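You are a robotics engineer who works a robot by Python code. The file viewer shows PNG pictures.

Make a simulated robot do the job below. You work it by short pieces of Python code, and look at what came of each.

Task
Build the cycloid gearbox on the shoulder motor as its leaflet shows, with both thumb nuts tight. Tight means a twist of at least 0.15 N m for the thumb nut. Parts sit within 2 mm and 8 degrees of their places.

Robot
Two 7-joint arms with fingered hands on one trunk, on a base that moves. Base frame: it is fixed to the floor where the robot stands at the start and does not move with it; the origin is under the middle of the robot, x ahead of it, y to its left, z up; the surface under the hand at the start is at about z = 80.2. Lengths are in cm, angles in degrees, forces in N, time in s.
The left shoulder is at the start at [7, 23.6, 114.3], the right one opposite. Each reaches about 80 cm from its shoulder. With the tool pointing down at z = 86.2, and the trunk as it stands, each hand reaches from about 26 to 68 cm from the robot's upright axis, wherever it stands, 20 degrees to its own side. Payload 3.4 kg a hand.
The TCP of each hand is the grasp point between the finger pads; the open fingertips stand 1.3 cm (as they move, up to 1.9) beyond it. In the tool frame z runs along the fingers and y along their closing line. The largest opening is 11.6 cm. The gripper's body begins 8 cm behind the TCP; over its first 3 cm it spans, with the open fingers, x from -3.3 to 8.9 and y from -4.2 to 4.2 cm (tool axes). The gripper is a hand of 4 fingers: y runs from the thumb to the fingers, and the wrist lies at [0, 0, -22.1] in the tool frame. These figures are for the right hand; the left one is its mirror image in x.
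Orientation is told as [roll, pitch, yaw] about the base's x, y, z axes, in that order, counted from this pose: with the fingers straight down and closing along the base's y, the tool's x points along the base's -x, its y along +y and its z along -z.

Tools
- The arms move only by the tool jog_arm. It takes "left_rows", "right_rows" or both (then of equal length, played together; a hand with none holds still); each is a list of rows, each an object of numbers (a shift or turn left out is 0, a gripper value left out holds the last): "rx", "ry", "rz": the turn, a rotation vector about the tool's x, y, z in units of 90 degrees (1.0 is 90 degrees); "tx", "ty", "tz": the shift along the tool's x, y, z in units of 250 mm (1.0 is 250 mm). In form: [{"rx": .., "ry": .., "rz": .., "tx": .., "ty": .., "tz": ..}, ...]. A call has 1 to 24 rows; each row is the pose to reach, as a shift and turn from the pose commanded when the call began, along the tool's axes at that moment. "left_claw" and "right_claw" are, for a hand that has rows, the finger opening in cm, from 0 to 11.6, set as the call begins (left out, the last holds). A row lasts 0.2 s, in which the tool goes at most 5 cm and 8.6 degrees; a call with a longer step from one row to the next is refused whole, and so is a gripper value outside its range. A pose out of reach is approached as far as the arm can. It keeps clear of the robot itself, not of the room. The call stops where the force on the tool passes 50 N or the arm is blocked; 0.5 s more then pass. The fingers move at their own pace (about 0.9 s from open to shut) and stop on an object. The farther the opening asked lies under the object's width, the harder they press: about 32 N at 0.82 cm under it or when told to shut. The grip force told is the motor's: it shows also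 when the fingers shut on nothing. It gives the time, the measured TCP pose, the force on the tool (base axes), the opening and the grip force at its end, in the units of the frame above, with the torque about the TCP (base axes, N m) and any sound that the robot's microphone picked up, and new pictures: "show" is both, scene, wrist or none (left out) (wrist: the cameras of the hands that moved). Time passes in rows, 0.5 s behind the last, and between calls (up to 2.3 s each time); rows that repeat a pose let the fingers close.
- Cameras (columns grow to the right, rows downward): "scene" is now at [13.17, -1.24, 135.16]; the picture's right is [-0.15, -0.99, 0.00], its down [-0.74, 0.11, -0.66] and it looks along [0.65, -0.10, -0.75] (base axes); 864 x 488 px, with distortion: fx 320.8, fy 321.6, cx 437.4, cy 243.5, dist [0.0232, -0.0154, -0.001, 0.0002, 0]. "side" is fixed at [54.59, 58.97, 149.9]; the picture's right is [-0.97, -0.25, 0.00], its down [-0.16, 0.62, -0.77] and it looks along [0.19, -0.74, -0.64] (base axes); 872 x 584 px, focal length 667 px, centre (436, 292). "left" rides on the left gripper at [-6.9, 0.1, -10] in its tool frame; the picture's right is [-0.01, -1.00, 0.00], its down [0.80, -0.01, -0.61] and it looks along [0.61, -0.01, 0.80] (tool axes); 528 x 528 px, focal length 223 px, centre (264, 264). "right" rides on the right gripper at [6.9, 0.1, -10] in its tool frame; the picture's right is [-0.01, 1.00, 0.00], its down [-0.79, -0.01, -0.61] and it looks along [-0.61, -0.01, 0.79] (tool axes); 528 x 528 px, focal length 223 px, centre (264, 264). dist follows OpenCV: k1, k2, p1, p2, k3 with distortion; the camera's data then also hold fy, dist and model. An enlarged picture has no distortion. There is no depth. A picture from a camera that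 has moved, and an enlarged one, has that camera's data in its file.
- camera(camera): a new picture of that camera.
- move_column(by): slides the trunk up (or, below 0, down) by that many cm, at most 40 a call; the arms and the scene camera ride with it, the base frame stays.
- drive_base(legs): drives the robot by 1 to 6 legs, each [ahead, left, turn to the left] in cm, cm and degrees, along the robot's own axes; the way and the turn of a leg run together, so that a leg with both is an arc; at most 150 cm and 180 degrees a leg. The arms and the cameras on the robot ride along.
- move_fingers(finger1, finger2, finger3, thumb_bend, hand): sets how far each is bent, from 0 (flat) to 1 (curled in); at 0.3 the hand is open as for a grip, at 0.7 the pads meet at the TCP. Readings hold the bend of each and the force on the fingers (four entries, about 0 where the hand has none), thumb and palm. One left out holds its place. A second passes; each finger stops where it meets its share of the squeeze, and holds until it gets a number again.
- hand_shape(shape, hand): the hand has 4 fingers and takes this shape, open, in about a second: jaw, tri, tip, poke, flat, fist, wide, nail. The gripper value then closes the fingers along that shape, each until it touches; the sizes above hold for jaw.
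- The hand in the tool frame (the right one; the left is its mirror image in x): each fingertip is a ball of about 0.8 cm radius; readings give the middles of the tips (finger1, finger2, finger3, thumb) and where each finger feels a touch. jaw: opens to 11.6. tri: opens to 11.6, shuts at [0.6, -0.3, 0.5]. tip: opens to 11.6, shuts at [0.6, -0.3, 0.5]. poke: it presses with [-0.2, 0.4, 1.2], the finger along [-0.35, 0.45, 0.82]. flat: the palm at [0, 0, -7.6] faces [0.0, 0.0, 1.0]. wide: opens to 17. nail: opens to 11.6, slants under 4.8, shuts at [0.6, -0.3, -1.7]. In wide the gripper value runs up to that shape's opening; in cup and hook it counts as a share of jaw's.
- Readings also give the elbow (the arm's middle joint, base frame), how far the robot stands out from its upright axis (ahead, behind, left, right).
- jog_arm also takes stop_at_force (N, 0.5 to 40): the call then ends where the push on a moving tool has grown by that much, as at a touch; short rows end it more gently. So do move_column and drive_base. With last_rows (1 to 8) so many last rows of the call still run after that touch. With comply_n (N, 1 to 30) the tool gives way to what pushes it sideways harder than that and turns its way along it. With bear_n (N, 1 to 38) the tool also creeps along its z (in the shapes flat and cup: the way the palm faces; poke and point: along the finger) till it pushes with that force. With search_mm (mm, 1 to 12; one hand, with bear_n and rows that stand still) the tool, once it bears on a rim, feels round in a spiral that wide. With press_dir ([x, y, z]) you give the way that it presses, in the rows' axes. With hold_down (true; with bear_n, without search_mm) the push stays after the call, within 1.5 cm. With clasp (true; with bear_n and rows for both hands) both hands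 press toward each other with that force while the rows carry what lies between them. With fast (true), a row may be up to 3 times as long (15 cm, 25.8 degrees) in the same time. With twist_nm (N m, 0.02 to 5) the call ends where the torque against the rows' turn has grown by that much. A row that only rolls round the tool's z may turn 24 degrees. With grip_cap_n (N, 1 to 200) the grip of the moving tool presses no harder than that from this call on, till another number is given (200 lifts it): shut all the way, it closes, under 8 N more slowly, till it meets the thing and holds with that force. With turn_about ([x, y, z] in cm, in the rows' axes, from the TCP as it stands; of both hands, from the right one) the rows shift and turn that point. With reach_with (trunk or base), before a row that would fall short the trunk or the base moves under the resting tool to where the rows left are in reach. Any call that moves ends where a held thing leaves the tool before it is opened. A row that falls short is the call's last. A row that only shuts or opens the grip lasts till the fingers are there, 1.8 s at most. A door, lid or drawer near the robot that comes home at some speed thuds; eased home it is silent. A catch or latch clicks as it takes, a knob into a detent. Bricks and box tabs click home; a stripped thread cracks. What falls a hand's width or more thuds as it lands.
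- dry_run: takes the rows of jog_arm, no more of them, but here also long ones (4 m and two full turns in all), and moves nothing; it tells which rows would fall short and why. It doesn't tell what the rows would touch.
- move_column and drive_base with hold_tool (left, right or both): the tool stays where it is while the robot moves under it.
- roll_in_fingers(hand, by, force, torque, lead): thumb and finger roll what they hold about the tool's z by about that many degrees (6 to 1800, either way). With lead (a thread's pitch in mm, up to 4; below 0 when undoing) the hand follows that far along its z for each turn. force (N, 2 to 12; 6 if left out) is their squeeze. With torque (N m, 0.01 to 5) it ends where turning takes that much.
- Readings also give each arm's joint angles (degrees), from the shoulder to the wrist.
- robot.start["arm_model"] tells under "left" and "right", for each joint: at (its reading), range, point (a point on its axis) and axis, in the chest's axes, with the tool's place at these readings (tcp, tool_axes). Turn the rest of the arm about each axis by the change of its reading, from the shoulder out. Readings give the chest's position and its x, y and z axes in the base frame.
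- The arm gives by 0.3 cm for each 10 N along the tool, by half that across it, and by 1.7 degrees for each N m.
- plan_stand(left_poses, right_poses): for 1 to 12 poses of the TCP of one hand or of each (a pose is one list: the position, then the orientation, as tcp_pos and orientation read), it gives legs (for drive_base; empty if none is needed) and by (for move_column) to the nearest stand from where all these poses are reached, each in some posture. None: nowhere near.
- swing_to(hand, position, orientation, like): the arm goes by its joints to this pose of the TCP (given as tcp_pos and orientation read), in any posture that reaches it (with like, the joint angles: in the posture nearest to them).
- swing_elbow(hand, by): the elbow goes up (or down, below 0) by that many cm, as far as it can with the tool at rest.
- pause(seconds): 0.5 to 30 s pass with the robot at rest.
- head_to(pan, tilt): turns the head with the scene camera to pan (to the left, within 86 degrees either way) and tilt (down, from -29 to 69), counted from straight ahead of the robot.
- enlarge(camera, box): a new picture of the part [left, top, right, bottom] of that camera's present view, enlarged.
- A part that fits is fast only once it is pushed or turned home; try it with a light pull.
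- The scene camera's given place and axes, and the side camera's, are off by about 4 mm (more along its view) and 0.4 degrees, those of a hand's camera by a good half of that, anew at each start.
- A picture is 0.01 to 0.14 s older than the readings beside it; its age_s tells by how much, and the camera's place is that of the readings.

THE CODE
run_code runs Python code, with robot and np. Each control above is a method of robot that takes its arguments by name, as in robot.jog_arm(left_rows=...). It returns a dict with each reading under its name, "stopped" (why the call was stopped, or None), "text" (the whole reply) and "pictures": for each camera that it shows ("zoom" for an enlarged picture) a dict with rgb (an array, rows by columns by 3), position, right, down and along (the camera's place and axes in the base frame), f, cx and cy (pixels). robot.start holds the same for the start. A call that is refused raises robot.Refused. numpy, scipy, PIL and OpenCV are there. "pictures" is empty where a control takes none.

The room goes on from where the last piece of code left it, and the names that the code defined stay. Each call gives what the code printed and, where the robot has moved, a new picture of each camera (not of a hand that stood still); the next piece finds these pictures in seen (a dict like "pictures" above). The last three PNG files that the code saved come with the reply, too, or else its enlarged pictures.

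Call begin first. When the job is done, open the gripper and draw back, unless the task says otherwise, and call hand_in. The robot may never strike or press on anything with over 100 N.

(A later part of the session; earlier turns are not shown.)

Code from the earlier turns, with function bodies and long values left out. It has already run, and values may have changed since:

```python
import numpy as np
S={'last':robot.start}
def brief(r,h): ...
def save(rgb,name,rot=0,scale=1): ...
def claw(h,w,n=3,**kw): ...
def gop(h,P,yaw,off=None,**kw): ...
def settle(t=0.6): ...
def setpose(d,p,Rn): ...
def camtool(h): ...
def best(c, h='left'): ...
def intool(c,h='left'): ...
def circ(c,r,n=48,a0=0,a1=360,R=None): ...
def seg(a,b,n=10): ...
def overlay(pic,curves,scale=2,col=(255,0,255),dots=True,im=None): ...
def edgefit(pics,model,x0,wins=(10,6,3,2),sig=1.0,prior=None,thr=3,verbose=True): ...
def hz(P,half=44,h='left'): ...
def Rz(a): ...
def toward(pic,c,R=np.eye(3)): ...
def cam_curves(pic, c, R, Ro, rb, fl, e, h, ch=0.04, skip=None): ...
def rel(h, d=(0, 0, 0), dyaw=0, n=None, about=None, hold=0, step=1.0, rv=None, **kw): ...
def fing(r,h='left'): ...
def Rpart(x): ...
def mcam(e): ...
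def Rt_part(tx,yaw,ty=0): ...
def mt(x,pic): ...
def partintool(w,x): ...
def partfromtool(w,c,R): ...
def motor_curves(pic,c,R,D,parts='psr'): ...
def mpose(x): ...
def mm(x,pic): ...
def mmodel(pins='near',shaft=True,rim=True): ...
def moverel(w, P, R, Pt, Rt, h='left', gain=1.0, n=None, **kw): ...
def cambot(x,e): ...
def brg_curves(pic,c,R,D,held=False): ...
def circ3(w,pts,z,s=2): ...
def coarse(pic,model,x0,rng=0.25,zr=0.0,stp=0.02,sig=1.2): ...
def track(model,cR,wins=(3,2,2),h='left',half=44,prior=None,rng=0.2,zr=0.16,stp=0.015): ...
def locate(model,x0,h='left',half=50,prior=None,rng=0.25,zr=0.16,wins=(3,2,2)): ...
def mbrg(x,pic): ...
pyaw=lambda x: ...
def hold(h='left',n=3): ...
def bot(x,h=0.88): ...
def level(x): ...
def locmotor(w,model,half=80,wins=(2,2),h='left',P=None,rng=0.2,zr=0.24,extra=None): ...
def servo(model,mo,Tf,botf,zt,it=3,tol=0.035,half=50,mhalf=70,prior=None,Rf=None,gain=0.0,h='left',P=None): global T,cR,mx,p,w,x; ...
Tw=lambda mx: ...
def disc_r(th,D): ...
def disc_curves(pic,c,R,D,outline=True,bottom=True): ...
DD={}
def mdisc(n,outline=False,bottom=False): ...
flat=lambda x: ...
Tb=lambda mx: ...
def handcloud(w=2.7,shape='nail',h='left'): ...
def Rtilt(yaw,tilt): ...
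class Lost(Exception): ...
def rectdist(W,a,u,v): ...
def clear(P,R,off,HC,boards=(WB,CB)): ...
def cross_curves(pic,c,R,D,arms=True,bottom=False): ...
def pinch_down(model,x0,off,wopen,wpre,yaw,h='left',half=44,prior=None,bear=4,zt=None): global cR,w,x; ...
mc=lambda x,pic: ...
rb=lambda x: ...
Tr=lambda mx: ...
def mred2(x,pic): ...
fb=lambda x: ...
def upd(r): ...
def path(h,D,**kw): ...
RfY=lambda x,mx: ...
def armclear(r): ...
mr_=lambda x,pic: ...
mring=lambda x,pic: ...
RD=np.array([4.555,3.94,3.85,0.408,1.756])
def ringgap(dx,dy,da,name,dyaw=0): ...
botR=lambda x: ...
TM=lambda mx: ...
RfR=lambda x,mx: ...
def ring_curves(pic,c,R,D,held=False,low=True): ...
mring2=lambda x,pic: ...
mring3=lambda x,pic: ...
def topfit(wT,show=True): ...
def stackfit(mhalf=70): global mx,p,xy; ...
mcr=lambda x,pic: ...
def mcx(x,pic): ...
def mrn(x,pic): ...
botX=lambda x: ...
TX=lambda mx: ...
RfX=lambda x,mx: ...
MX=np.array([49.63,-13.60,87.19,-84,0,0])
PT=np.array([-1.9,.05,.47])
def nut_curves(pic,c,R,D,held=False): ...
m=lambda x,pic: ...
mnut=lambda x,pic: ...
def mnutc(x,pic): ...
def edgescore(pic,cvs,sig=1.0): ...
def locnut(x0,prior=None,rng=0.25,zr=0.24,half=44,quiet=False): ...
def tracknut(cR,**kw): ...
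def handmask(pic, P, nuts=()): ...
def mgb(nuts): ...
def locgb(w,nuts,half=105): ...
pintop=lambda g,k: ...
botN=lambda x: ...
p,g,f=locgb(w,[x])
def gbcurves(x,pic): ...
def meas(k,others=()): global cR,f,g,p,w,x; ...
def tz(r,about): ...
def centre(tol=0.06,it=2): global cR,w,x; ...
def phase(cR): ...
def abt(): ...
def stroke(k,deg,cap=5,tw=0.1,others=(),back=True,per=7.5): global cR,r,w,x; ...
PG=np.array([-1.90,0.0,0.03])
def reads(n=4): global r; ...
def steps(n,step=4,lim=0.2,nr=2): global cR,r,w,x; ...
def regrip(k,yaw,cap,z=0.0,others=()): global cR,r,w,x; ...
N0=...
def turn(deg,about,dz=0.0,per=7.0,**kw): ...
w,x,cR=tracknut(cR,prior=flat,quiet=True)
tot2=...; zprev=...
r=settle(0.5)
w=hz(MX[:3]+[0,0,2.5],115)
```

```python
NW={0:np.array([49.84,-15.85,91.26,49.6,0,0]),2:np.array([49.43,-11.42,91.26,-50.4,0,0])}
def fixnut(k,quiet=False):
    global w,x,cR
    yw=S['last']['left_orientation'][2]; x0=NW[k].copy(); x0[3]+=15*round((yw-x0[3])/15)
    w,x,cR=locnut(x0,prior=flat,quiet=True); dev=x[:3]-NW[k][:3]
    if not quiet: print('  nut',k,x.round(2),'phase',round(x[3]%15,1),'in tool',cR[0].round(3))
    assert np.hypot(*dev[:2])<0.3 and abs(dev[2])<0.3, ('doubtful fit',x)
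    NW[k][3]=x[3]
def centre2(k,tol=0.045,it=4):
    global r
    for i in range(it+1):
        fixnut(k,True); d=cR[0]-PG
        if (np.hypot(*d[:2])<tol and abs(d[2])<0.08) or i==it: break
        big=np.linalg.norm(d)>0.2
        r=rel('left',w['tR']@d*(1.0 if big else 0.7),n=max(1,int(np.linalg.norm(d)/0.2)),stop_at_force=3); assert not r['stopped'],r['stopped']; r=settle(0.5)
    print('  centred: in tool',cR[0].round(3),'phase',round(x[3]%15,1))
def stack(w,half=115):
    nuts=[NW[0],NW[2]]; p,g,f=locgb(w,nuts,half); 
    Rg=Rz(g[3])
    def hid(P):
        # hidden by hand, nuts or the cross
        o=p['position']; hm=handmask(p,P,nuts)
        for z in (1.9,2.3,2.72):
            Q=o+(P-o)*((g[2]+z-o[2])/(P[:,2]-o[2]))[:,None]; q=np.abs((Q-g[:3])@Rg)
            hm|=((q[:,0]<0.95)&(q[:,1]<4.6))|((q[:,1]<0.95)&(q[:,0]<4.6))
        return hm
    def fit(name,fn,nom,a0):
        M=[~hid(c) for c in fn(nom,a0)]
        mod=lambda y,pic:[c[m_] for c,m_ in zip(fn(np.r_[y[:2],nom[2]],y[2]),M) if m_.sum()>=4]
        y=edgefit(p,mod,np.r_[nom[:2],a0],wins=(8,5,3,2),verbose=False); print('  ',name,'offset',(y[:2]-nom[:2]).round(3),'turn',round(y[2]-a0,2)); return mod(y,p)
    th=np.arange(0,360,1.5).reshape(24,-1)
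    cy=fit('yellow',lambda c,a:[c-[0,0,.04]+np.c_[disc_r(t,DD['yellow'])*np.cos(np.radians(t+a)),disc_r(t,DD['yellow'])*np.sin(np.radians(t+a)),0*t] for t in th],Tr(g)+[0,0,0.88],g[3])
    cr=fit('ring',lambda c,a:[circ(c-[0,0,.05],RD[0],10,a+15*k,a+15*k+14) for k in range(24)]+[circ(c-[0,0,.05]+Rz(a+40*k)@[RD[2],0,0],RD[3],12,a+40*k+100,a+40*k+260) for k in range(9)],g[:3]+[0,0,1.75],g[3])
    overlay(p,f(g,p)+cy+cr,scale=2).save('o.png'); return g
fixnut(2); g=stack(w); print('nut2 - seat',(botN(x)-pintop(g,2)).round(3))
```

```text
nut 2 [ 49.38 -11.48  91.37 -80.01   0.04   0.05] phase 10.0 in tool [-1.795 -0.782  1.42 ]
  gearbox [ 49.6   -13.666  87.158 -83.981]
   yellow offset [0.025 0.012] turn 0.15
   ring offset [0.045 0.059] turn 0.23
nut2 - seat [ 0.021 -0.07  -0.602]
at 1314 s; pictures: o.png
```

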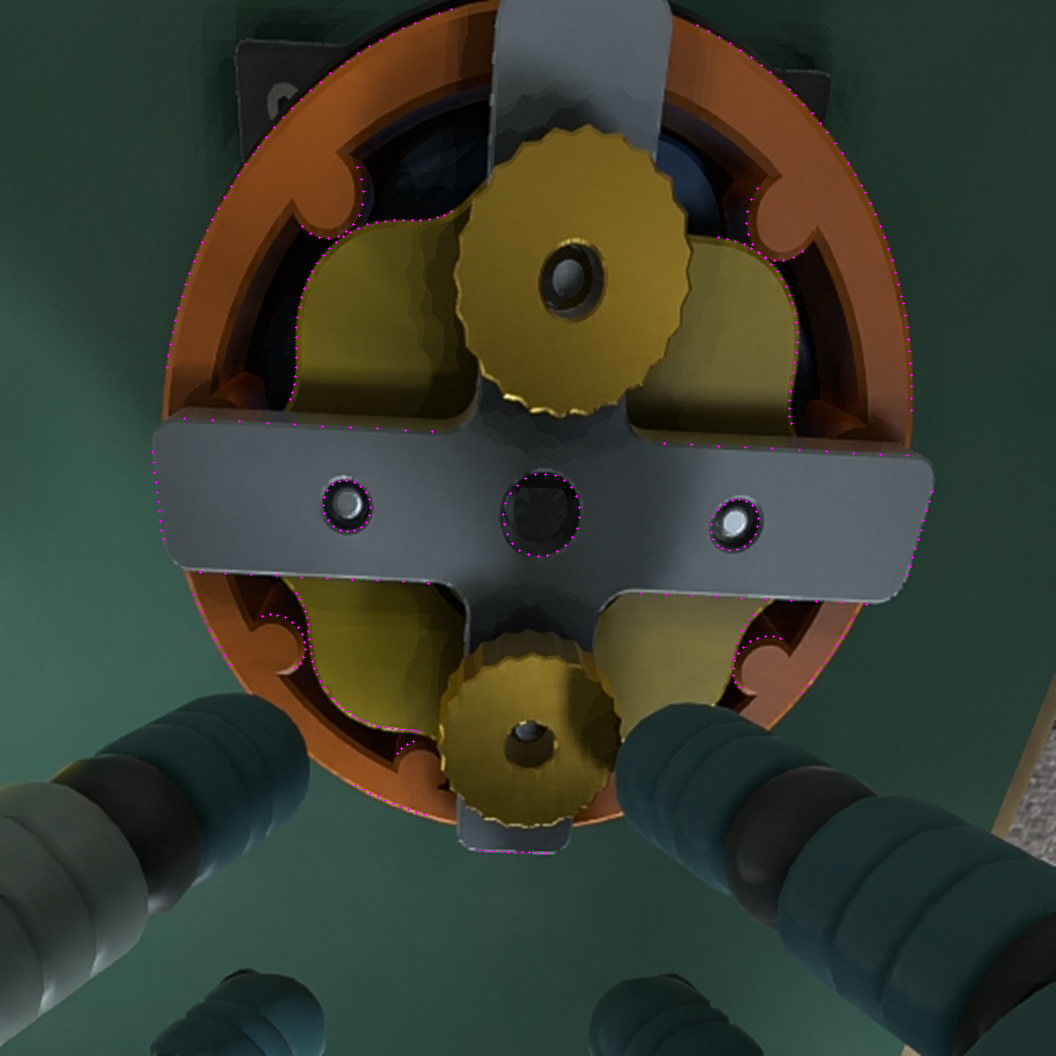

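```python
def approach(k,yaw,z):
    global r
    r=claw('left',3.2,n=2); r=gop('left',NW[k][:3]+[0,0,0.0],yaw,off=[-1.92,0.03,0.75],step=0.6,astep=6,stop_at_force=3); assert not r['stopped']; r=settle(0.5)
    PG[:]=[-1.92,0.03,0.55]; centre2(k,tol=0.07)
    r=claw('left',2.7,n=2); PG[:]=[-1.92,0.03,z]; centre2(k)
    t=reads(2); print(' free',round(t[0],3),t[1].round(1),r['left_orientation']); fing(r)
approach(2,-66,0.08); save(w['rgb'],'a.png')
```

```text
t 1316.0 left pos [48.62, -9.58, 92.0] ori [0.0, -0.1, -66.0] F [0.1, 0.3, -0.2] T [-0.02, 0.01, 0.01] w 3.22 gf 0.1 stopped None
  centred: in tool [-1.89  -0.017  0.523] phase 9.9
  centred: in tool [-1.947  0.001  0.029] phase 9.9
 free 0.004 [0.  0.  0.2] [0.0, -0.1, -66.1]
 w 2.85 gf 0.0 ff [0.0, 0.1, 0.0, 0.0, 0.0, 0.0] tips [[-2.0, 2.13, 0.44], [1.86, 2.09, 0.46], [1.94, -2.1, 0.46], [-1.78, -2.17, 0.41]] touch None
at 1321 s; pictures: scene, left, side, a.png
```

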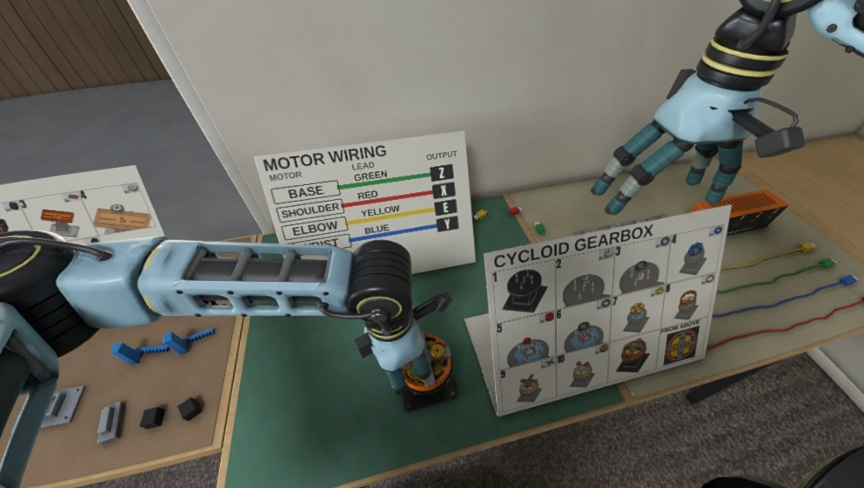

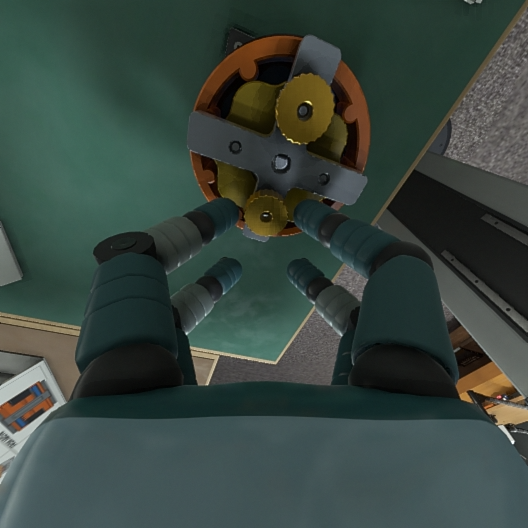

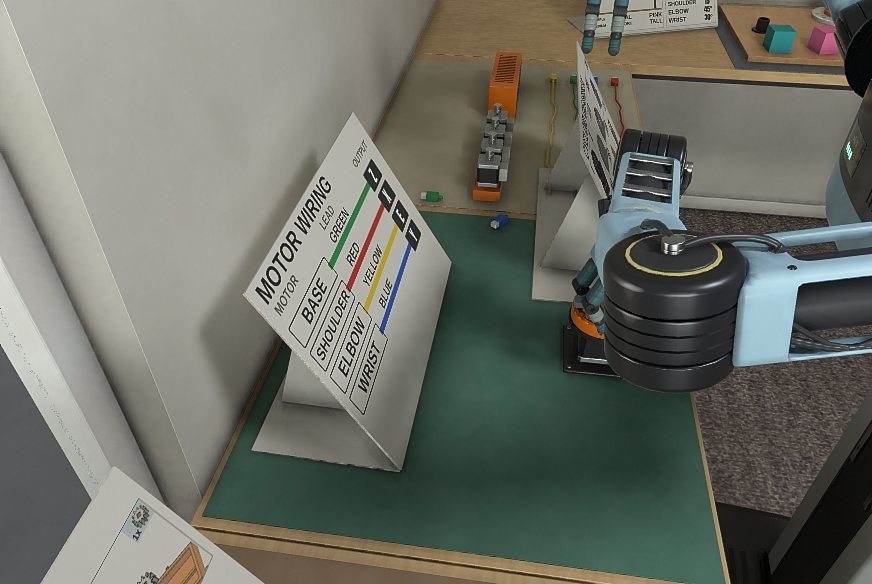

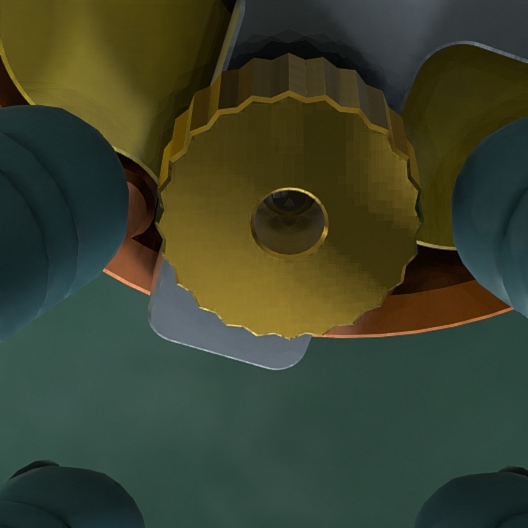

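```python
LOG={0:[],2:[]}; ADV={0:0.0,2:0.0}
def steps2(k,n,step=4,lim=0.23,nr=3):
    global r
    for i in range(n):
        ph=NW[k][3]; r=turn(-step,abt(),per=2.0); t0=tz(r,abt()); t,F,T=reads(nr); fixnut(k,True)
        d=-((NW[k][3]-ph+10)%15-10); ADV[k]+=d; tm=(t0+nr*t)/(nr+1); ff=r['left_finger forces']; LOG[k].append((ADV[k],d,tm))
        print('yaw',r['left_orientation'][2],'Tz',round(tm,3),'F',F.round(1),'nut moved',round(d,1),'sum',round(ADV[k],1),'in tool',cR[0].round(2),'ff',ff[0],ff[4])
        if tm>lim or np.linalg.norm(F)>7 or abs(ff[0]-ff[4])>5.5 or abs(cR[0][0]+1.92)>0.3: break
r=claw('left',0,n=7,grip_cap_n=26); fing(r); fixnut(2)
steps2(2,14); save(w['rgb'],'a.png')
```

```text
w 1.28 gf 25.8 ff [22.4, 0.1, 0.0, 0.0, 22.8, 0.0] tips [[-1.88, 1.54, 0.37], [1.9, 0.41, 0.37], [1.83, -0.51, 0.35], [-1.85, -1.59, 0.3]] touch [[-1.74, 1.13, 0.41], None, None, [-1.88, -1.04, 0.37]]
  nut 2 [ 49.39 -11.54  91.28 -64.76  -0.06   0.02] phase 10.2 in tool [-1.934  0.013  0.002]
yaw -69.9 Tz 0.05 F [-0.4 -1.  -0. ] nut moved 0.3 sum 0.3 in tool [-1.96  0.01  0.  ] ff 22.5 23.1
yaw -73.7 Tz 0.095 F [-0.2 -0.3  0.2] nut moved 0.7 sum 1.0 in tool [-1.96  0.01 -0.  ] ff 22.9 23.2
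yaw -77.6 Tz 0.111 F [-0.3  2.1 -0. ] nut moved 2.4 sum 3.4 in tool [-1.94  0.01  0.01] ff 23.6 23.0
yaw -81.5 Tz 0.151 F [ 0.3  2.2 -0.1] nut moved 3.0 sum 6.4 in tool [-1.95 -0.   -0.  ] ff 24.7 23.7
yaw -85.7 Tz 0.134 F [-0.4  0.1  0.2] nut moved 4.7 sum 11.1 in tool [-1.97 -0.02  0.  ] ff 24.2 24.6
yaw -89.8 Tz 0.142 F [-1.  -0.6  0. ] nut moved 2.9 sum 14.0 in tool [-1.97 -0.03 -0.  ] ff 24.2 25.2
yaw -93.5 Tz 0.152 F [-1.   1.2 -0.2] nut moved 4.0 sum 18.1 in tool [-1.92 -0.04  0.01] ff 24.2 25.1
yaw -97.4 Tz 0.203 F [ 1.4 -0.7  0. ] nut moved 2.9 sum 21.0 in tool [-1.96 -0.01  0.  ] ff 25.7 24.0
yaw -101.6 Tz 0.149 F [-0.3  1.9 -0.1] nut moved 4.4 sum 25.4 in tool [-1.91 -0.04  0.  ] ff 24.7 25.3
yaw -105.7 Tz 0.174 F [-0.8 -0.8 -0. ] nut moved 3.8 sum 29.2 in tool [-1.96 -0.04  0.  ] ff 24.3 25.3
yaw -109.7 Tz 0.184 F [-0.2 -0.5  0.2] nut moved 3.5 sum 32.7 in tool [-1.95 -0.03  0.  ] ff 24.8 24.9
yaw -113.4 Tz 0.162 F [ 1.2 -2.  -0.1] nut moved 3.4 sum 36.1 in tool [-1.97 -0.02 -0.  ] ff 25.9 24.1
yaw -117.6 Tz 0.191 F [-0.1 -0.2 -0. ] nut moved 3.8 sum 39.9 in tool [-1.96 -0.03  0.01] ff 24.8 25.0
yaw -121.4 Tz 0.208 F [-1.1  1.   0.1] nut moved 3.3 sum 43.2 in tool [-1.95 -0.04  0.01] ff 24.5 26.0
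at 1359 s; pictures: scene, left, side, a.png
```

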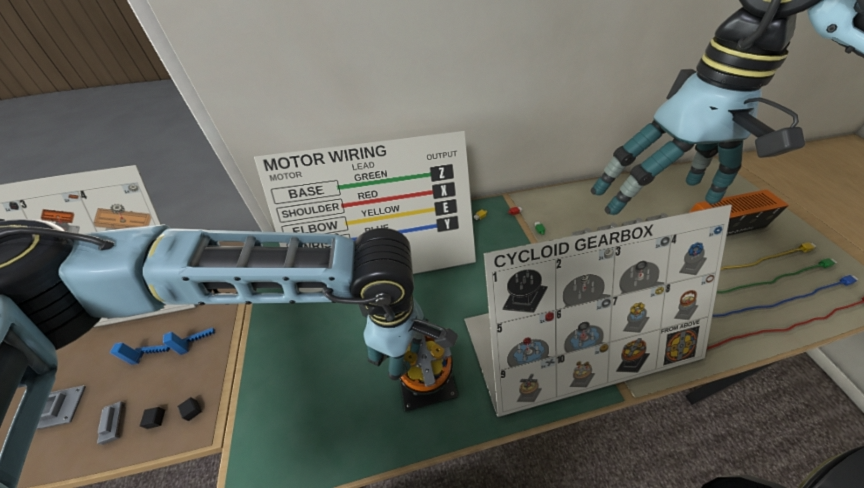

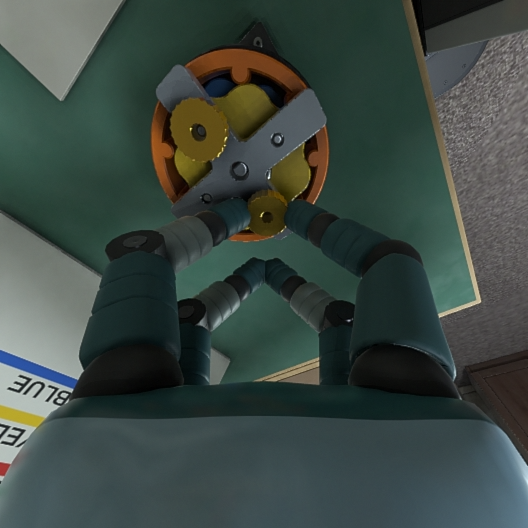

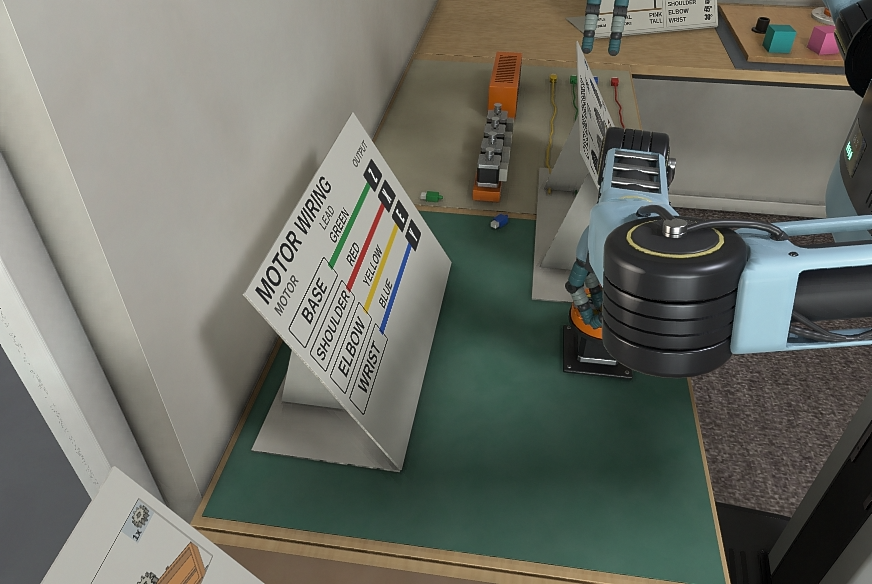

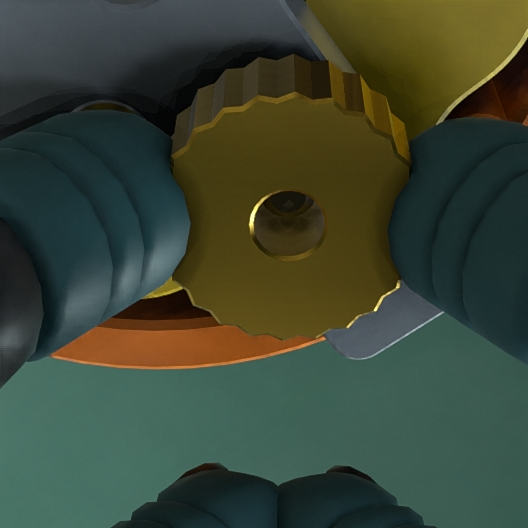

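```python
r=claw('left',3.0,n=3,grip_cap_n=4); r=rel('left',[0,0,0.6],n=2); r=settle(0.5); fixnut(2)
approach(2,-66,0.08)
r=claw('left',0,n=7,grip_cap_n=29); fing(r); fixnut(2); a0=ADV[2]
for i in range(13):
    steps2(2,1,lim=0.27,nr=3)
    if ADV[2]-a0>22 or LOG[2][-1][2]>0.27 or abs(cR[0][0]+1.92)>0.3: break
save(w['rgb'],'a.png')
```

```text
nut 2 [  49.3   -11.54   91.37 -121.96   -0.03    0.01] phase 13.0 in tool [-1.961 -0.034  0.706]
t 1364.8 left pos [48.76, -9.75, 91.92] ori [-0.2, 0.0, -66.6] F [0.5, 0.4, -0.7] T [0.0, 0.01, -0.02] w 3.1 gf 0.1 stopped None
  centred: in tool [-1.957  0.085  0.555] phase 13.0
  centred: in tool [-1.926  0.051  0.078] phase 13.0
 free 0.024 [ 0.1 -0.1 -0.3] [-0.2, 0.0, -66.6]
 w 2.69 gf 0.0 ff [0.1, 0.0, 0.0, 0.1, 0.0, 0.1] tips [[-1.89, 2.13, 0.49], [1.97, 2.17, 0.38], [1.83, -2.18, 0.39], [-1.85, -2.21, 0.41]] touch None
 w 1.19 gf 13.0 ff [17.6, 0.1, 0.0, 0.0, 17.3, 0.0] tips [[-1.87, 1.64, 0.4], [1.94, 0.46, 0.2], [1.9, -0.49, 0.32], [-1.89, -1.61, 0.38]] touch [[-1.86, 1.1, 0.47], None, None, [-1.75, -1.12, 0.43]]
  nut 2 [ 49.41 -11.41  91.33 -61.95  -0.06   0.03] phase 13.0 in tool [-1.883  0.062  0.034]
yaw -70.3 Tz 0.068 F [ 0.4 -3.2  0.2] nut moved 0.1 sum 43.3 in tool [-1.79  0.06  0.03] ff 25.7 27.7
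yaw -74.1 Tz 0.131 F [-0.6 -4.   0.2] nut moved 0.5 sum 43.8 in tool [-1.73  0.06  0.02] ff 25.1 28.3
yaw -78.4 Tz 0.049 F [-1.6 -3.1  0. ] nut moved -0.0 sum 43.8 in tool [-1.85  0.06  0.03] ff 26.5 28.6
yaw -82.3 Tz 0.121 F [-2.2 -0.8 -0.1] nut moved 0.0 sum 43.8 in tool [-1.87  0.04  0.02] ff 26.6 29.2
yaw -85.9 Tz 0.171 F [-1.5 -0.6 -0.1] nut moved 0.5 sum 44.4 in tool [-1.86  0.03  0.02] ff 27.2 28.6
yaw -90.1 Tz 0.218 F [-0.9 -0.5 -0. ] nut moved 2.8 sum 47.2 in tool [-1.87  0.04  0.03] ff 27.7 28.2
yaw -94.1 Tz 0.182 F [-1.9 -0.3  0.3] nut moved 2.8 sum 49.9 in tool [-1.87  0.02  0.03] ff 28.0 29.8
yaw -98.0 Tz 0.183 F [-2.  -0.8 -0. ] nut moved 3.4 sum 53.4 in tool [-1.88  0.02  0.03] ff 28.3 30.1
yaw -101.9 Tz 0.219 F [ 0.3 -0.8  0. ] nut moved 3.1 sum 56.5 in tool [-1.88  0.03  0.04] ff 29.4 28.8
yaw -106.0 Tz 0.24 F [-1.6 -1.4 -0. ] nut moved 3.9 sum 60.4 in tool [-1.89  0.02  0.02] ff 28.7 30.0
yaw -109.8 Tz 0.253 F [ 0.5 -1.4 -0.2] nut moved 3.2 sum 63.6 in tool [-1.89  0.03  0.03] ff 30.0 28.9
yaw -113.9 Tz 0.256 F [-0.6 -0.7 -0. ] nut moved 3.7 sum 67.4 in tool [-1.89  0.02  0.02] ff 29.4 29.6
at 1404 s; pictures: scene, left, side, a.png
```

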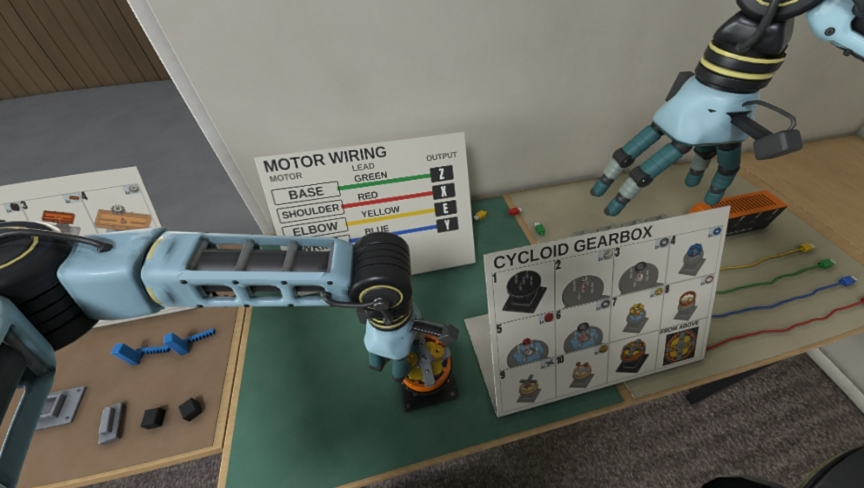

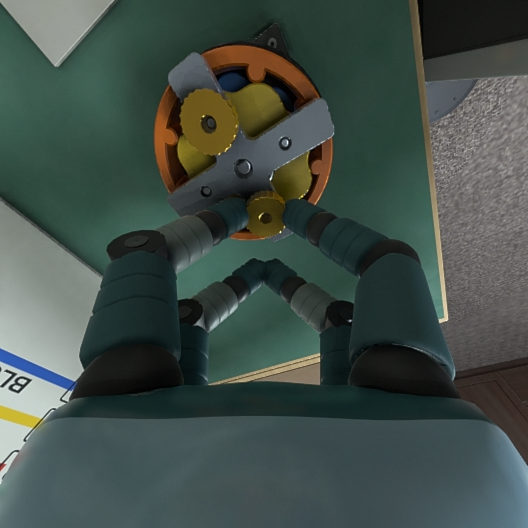

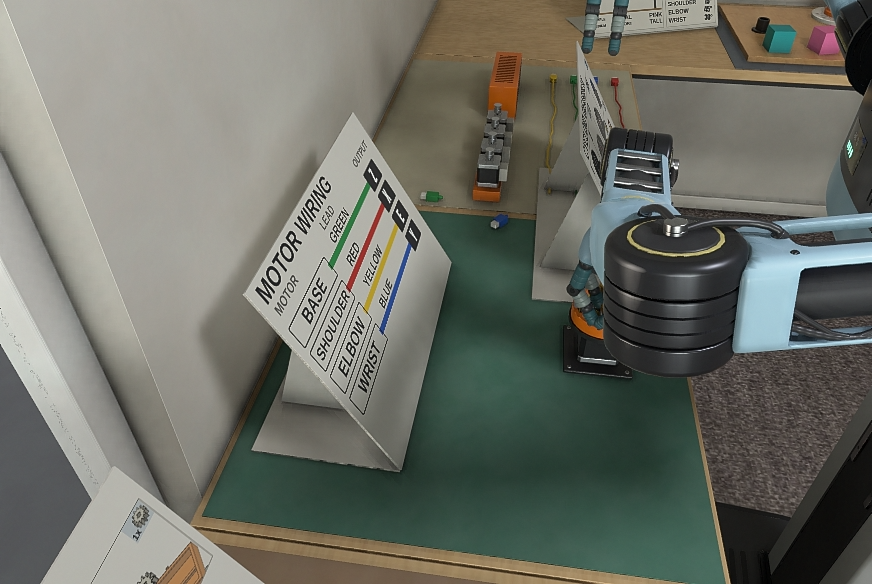

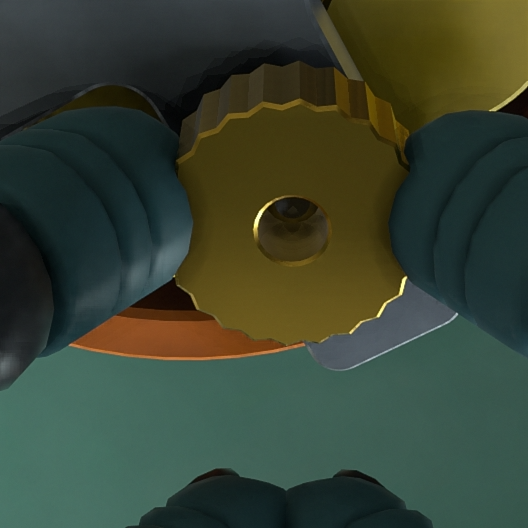

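```python
r=claw('left',3.1,n=3,grip_cap_n=4); r=rel('left',[0,0,0.7],n=2); r=settle(0.5); fixnut(2); ph2=x[3]%15
r=rel('left',[0,0,2.5],n=3)
r=gop('left',[49.5,-9,94.5],0,off=PT,step=2,astep=8)
r=gop('left',[49.5,-9,94.5],112,off=PT,step=2,astep=8)
r=gop('left',NW[0][:3]+[0,0,2.2],112,off=PT,step=1.5,stop_at_force=3); r=settle(0.5); fixnut(0)
approach(0,114,0.08); save(w['rgb'],'a.png')
```

```text
nut 2 [  49.35  -11.47   91.27 -114.92   -0.01   -0.02] phase 5.1 in tool [-1.965  0.027  0.876]
t 1410.9 left pos [47.62, -9.1, 94.87] ori [0.1, 0.3, -0.1] F [-0.3, -0.3, 1.2] T [-0.01, 0.01, 0.02] w 3.05 gf 0.0 stopped None
t 1414.5 left pos [50.32, -10.83, 95.05] ori [0.0, 0.1, 112.0] F [-0.3, 0.7, -0.3] T [-0.01, 0.01, -0.01] w 3.05 gf 0.1 stopped None
t 1417.7 left pos [50.46, -17.68, 93.95] ori [0.0, 0.1, 111.9] F [-0.4, 0.2, -0.2] T [0.04, 0.02, 0.01] w 3.05 gf 0.1 stopped None
  nut 0 [ 49.85 -15.86  91.28 110.66  -0.22  -0.01] phase 5.7 in tool [-1.852 -0.005  2.672]
t 1420.1 left pos [50.66, -17.34, 91.97] ori [0.1, -0.2, 114.2] F [0.4, -0.1, 1.0] T [-0.01, -0.02, -0.01] w 3.17 gf 0.1 stopped None
  centred: in tool [-1.92  -0.021  0.537] phase 5.5
  centred: in tool [-1.926  0.053  0.011] phase 5.6
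 free 0.007 [-0.1 -0.2  0.1] [0.1, 0.0, 114.1]
 w 2.69 gf 0.1 ff [0.0, 0.0, 0.1, 0.0, 0.2, 0.0] tips [[-1.98, 2.18, 0.49], [1.94, 2.23, 0.51], [1.9, -2.17, 0.51], [-1.91, -2.05, 0.4]] touch None
at 1425 s; pictures: scene, left, side, a.png
```

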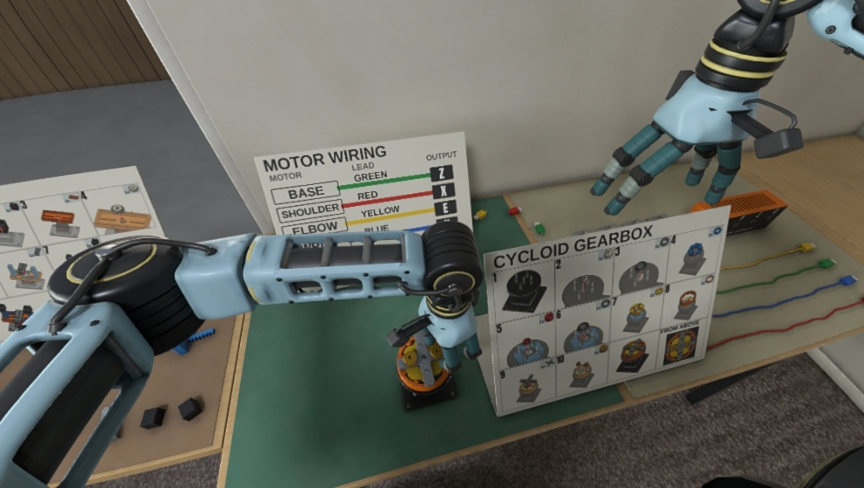

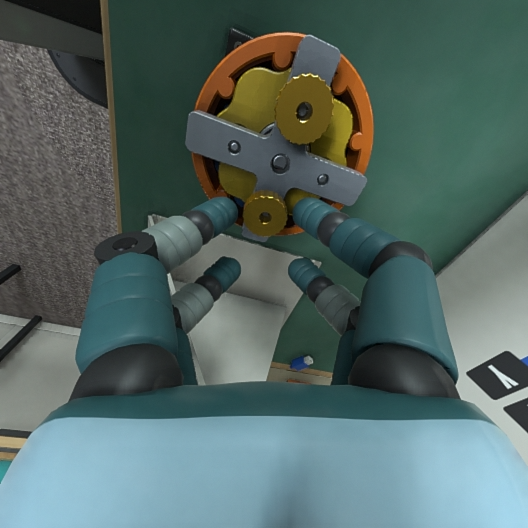

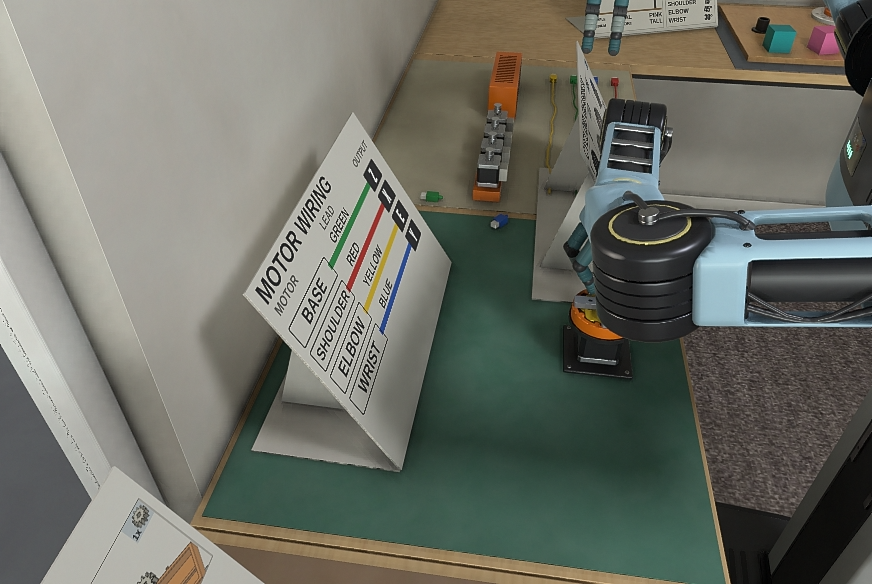

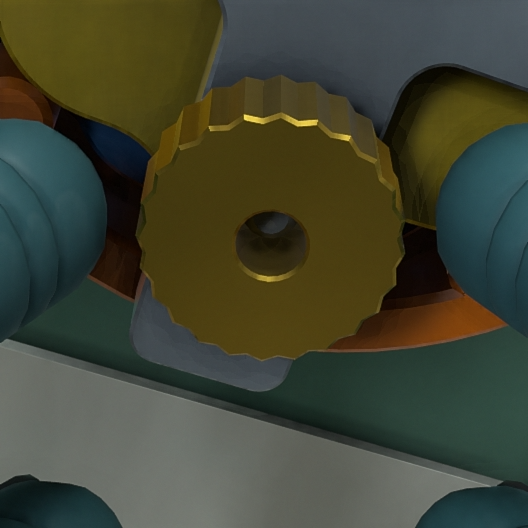

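```python
r=claw('left',0,n=8,grip_cap_n=29); fing(r); fixnut(0); a0=ADV[0]
for i in range(13):
    steps2(0,1,lim=0.27,nr=3)
    if ADV[0]-a0>21 or LOG[0][-1][2]>0.27 or abs(cR[0][0]+1.92)>0.3: break
save(w['rgb'],'a.png')
```

```text
w 1.11 gf 29.0 ff [25.5, 0.1, 0.1, 0.0, 25.5, 0.0] tips [[-1.94, 1.6, 0.45], [1.89, 0.48, 0.41], [1.94, -0.48, 0.37], [-1.91, -1.56, 0.33]] touch [[-1.89, 1.18, 0.38], None, None, [-1.78, -0.96, 0.31]]
  nut 0 [ 49.79 -15.89  91.31 110.69  -0.09  -0.08] phase 5.7 in tool [-1.939  0.058 -0.047]
yaw 110.4 Tz 0.108 F [ 0.6 -1.9  0.1] nut moved 0.8 sum 0.8 in tool [-1.9   0.05 -0.04] ff 27.0 26.6
yaw 106.5 Tz 0.148 F [-0.6 -0.   0.3] nut moved 0.5 sum 1.2 in tool [-1.85  0.03 -0.04] ff 28.4 28.5
yaw 102.2 Tz 0.067 F [-1.3  5.9  0.2] nut moved -0.5 sum 0.8 in tool [-1.71  0.01 -0.06] ff 26.5 28.4
yaw 98.5 Tz 0.12 F [-1.9  5.4  0.1] nut moved 0.1 sum 0.9 in tool [-1.67  0.02 -0.05] ff 25.7 26.8
yaw 94.6 Tz 0.198 F [-2.   7.5 -0.1] nut moved 0.3 sum 1.1 in tool [-1.62  0.02 -0.06] ff 25.7 27.3
at 1440 s; pictures: scene, left, side, a.png
```

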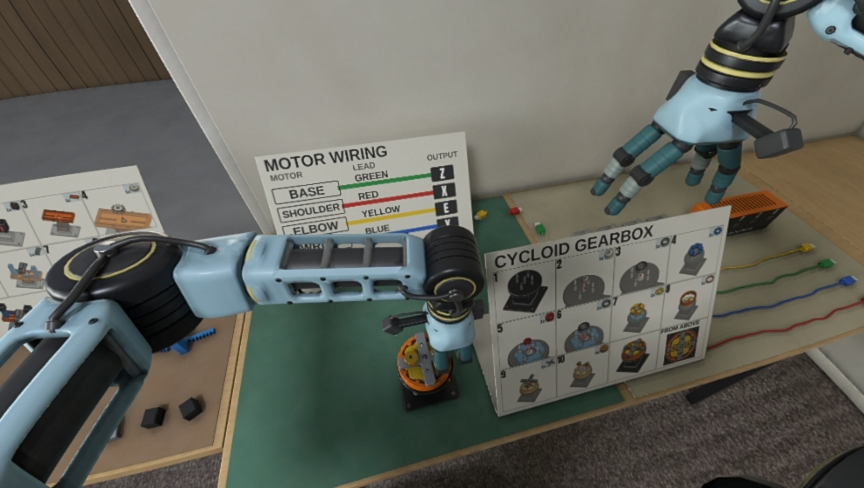

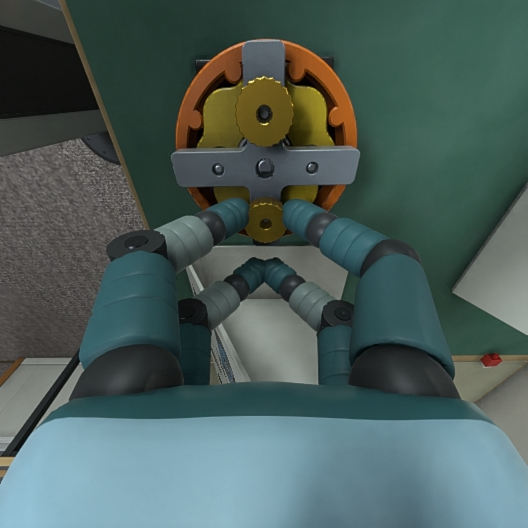

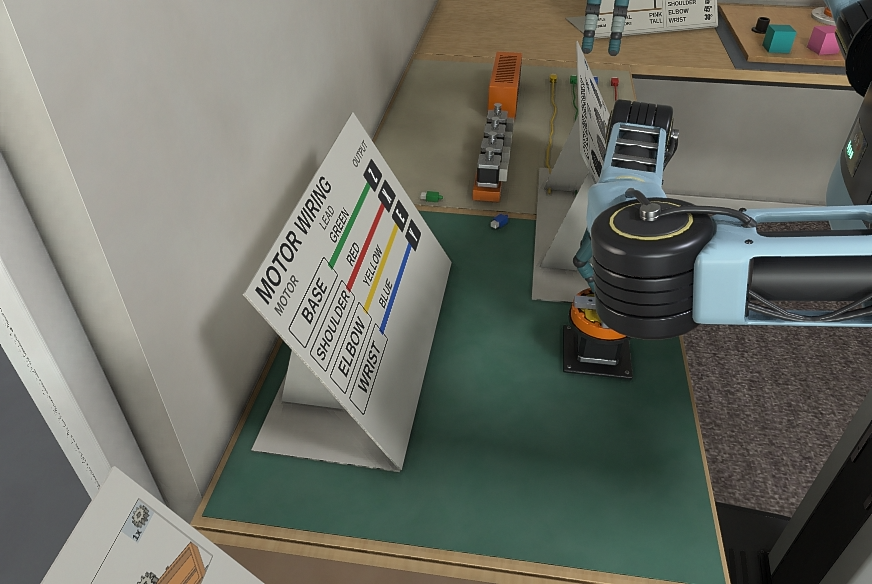

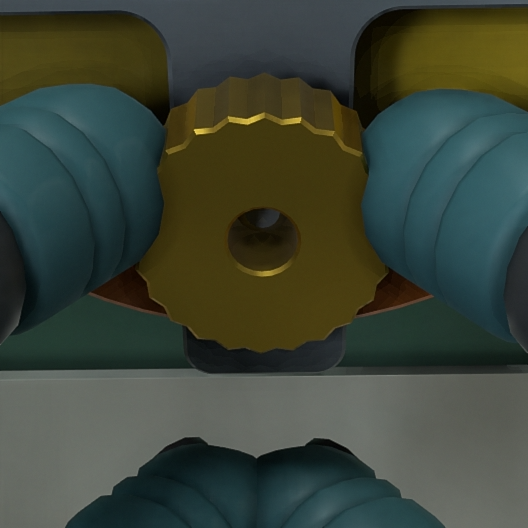

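```python
r=claw('left',3.0,n=3,grip_cap_n=4); r=rel('left',[0,0,0.6],n=2); r=settle(0.5); fixnut(0)
approach(0,100,0.08)
r=claw('left',0,n=8,grip_cap_n=29); fing(r); fixnut(0)
for i in range(11):
    steps2(0,1,lim=0.27,nr=3)
    if ADV[0]-a0>21 or LOG[0][-1][2]>0.27 or abs(cR[0][0]+1.92)>0.3: break
save(w['rgb'],'a.png')
```

```text
nut 0 [ 49.89 -15.72  91.27  95.33  -0.12  -0.03] phase 5.3 in tool [-1.872 -0.003  0.594]
t 1445.1 left pos [50.2, -17.76, 92.02] ori [0.1, 0.2, 99.7] F [-0.7, 0.5, 0.6] T [-0.02, -0.01, -0.01] w 3.15 gf 0.0 stopped None
  centred: in tool [-1.931 -0.027  0.58 ] phase 5.3
  centred: in tool [-1.959  0.021  0.062] phase 5.3
 free 0.004 [-0.1  0.3 -0.1] [0.2, 0.3, 99.8]
 w 2.59 gf 0.0 ff [0.0, 0.0, 0.0, 0.0, 0.0, 0.0] tips [[-1.88, 2.02, 0.57], [1.93, 2.09, 0.52], [1.9, -2.11, 0.51], [-1.77, -2.22, 0.5]] touch None
 w 1.2 gf 28.9 ff [27.2, 0.1, 0.0, 0.0, 27.6, 0.0] tips [[-1.9, 1.61, 0.41], [1.94, 0.52, 0.29], [1.9, -0.45, 0.39], [-1.84, -1.56, 0.28]] touch [[-1.87, 1.15, 0.41], None, None, [-1.93, -1.08, 0.32]]
  nut 0 [ 49.79 -15.83  91.27  95.64  -0.1    0.02] phase 5.6 in tool [-1.963  0.044 -0.023]
yaw 95.8 Tz -0.035 F [ 1.2 -1.7 -0.2] nut moved -0.0 sum 1.1 in tool [-1.97  0.04 -0.03] ff 26.0 27.8
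yaw 92.1 Tz 0.06 F [ 1.9 -1.3  0. ] nut moved 0.4 sum 1.5 in tool [-1.97  0.02 -0.05] ff 26.5 28.2
yaw 88.2 Tz 0.168 F [ 0.1 -0.8 -0. ] nut moved 0.7 sum 2.2 in tool [-1.96  0.03 -0.05] ff 27.3 27.4
yaw 84.3 Tz 0.205 F [-0.2 -0.2 -0.1] nut moved 0.4 sum 2.6 in tool [-1.95  0.02 -0.05] ff 28.5 28.4
yaw 80.5 Tz 0.214 F [ 0.  -0.4  0.1] nut moved 2.2 sum 4.8 in tool [-1.94  0.01 -0.05] ff 28.9 29.0
yaw 76.4 Tz 0.251 F [0.6 0.3 0.2] nut moved 4.8 sum 9.6 in tool [-1.93  0.01 -0.04] ff 28.6 28.9
yaw 72.7 Tz 0.314 F [ 1.2 -0.5 -0. ] nut moved 0.4 sum 10.1 in tool [-1.96  0.   -0.04] ff 29.1 30.8
at 1472 s; pictures: scene, left, side, a.png
```

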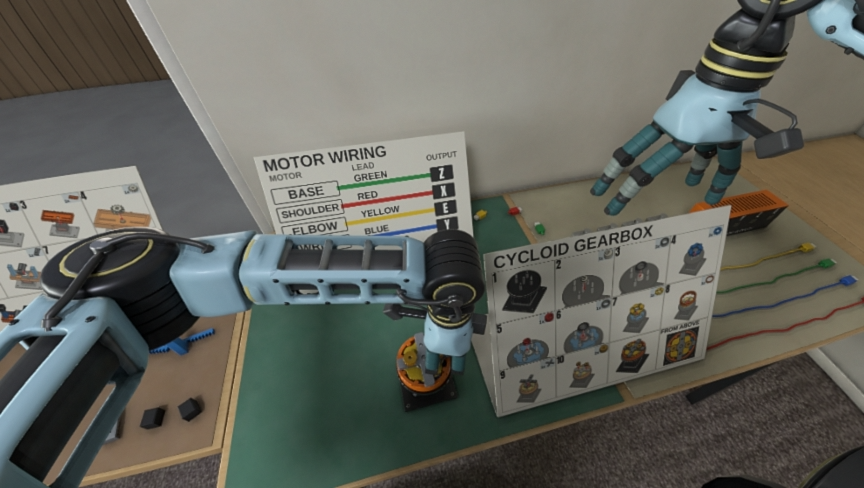

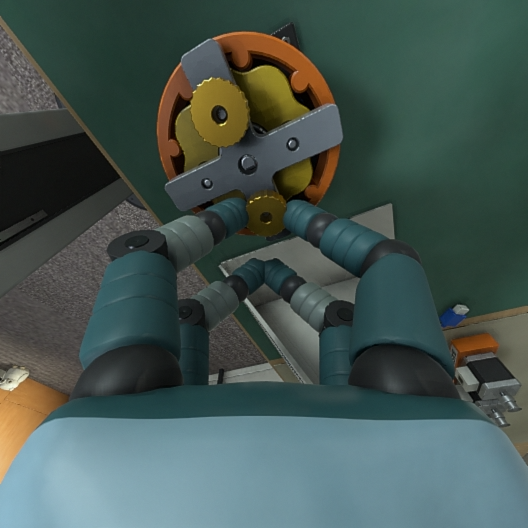

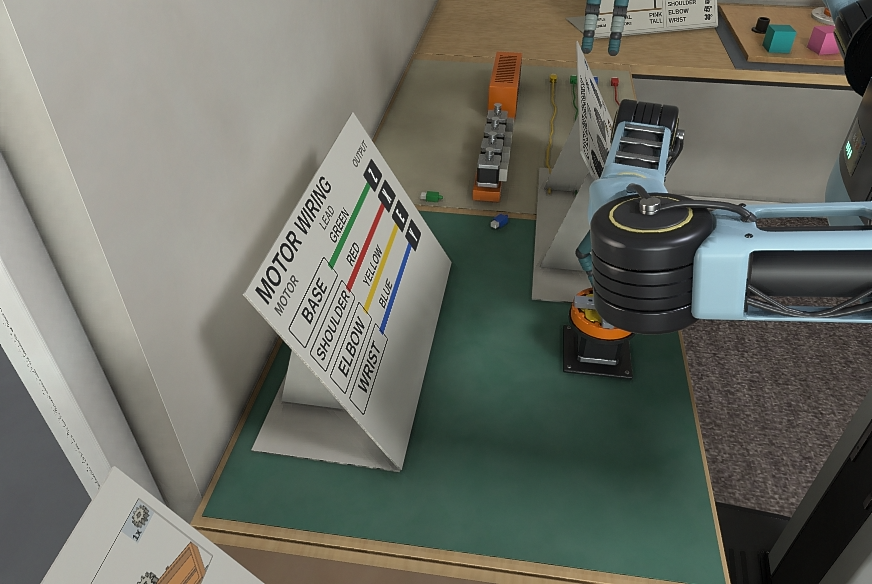

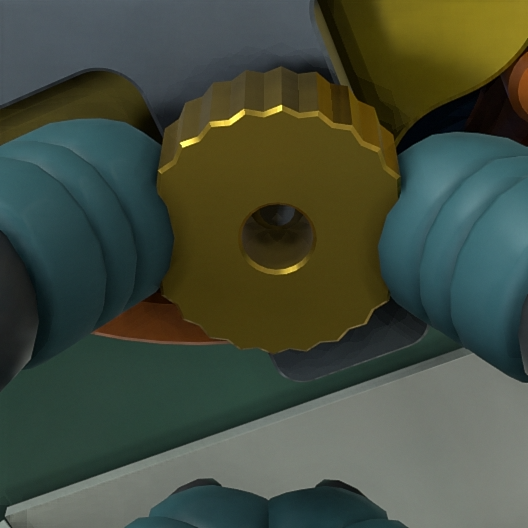

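```python
r=upd(robot.pause(seconds=0.5)); brief(r,'left'); fing(r)
r=turn(4,abt(),per=2.0); print('Tz',tz(r,abt()))
r=claw('left',3.1,n=3,grip_cap_n=4); r=rel('left',[0,0,0.7],n=2); r=settle(0.5); brief(r,'left'); fixnut(0); ph0=x[3]%15
g=stack(w); print('nut0 - pin top',(botN(x)-pintop(g,0)).round(3))
```

```text
t 1472.5 left pos [49.19, -17.65, 91.32] ori [0.1, 0.4, 72.6] F [0.2, -0.4, 0.2] T [-0.03, 0.01, 0.22] w 1.2 gf 28.7 stopped None
 w 1.2 gf 28.7 ff [28.8, 0.1, 0.0, 0.0, 28.7, 0.0] tips [[-1.91, 1.53, 0.34], [1.94, 0.52, 0.29], [1.9, -0.45, 0.39], [-1.87, -1.6, 0.33]] touch [[-1.88, 1.01, 0.38], None, None, [-1.83, -1.13, 0.4]]
Tz 0.139
t 1476.2 left pos [49.47, -17.74, 92.05] ori [0.0, -0.2, 75.9] F [-0.2, -0.1, -0.1] T [-0.01, -0.01, -0.01] w 3.29 gf 0.1 stopped None
  nut 0 [ 49.92 -15.78  91.28  72.68  -0.09  -0.02] phase 12.7 in tool [-1.981  0.037  0.713]
  gearbox [ 49.664 -13.56   87.101 -84.016]
   yellow offset [0.026 0.05 ] turn -0.04
   ring offset [0.05  0.075] turn 0.02
nut0 - pin top [ 0.024  0.037 -0.631]
at 1476 s; pictures: scene, left, side, o.png
```

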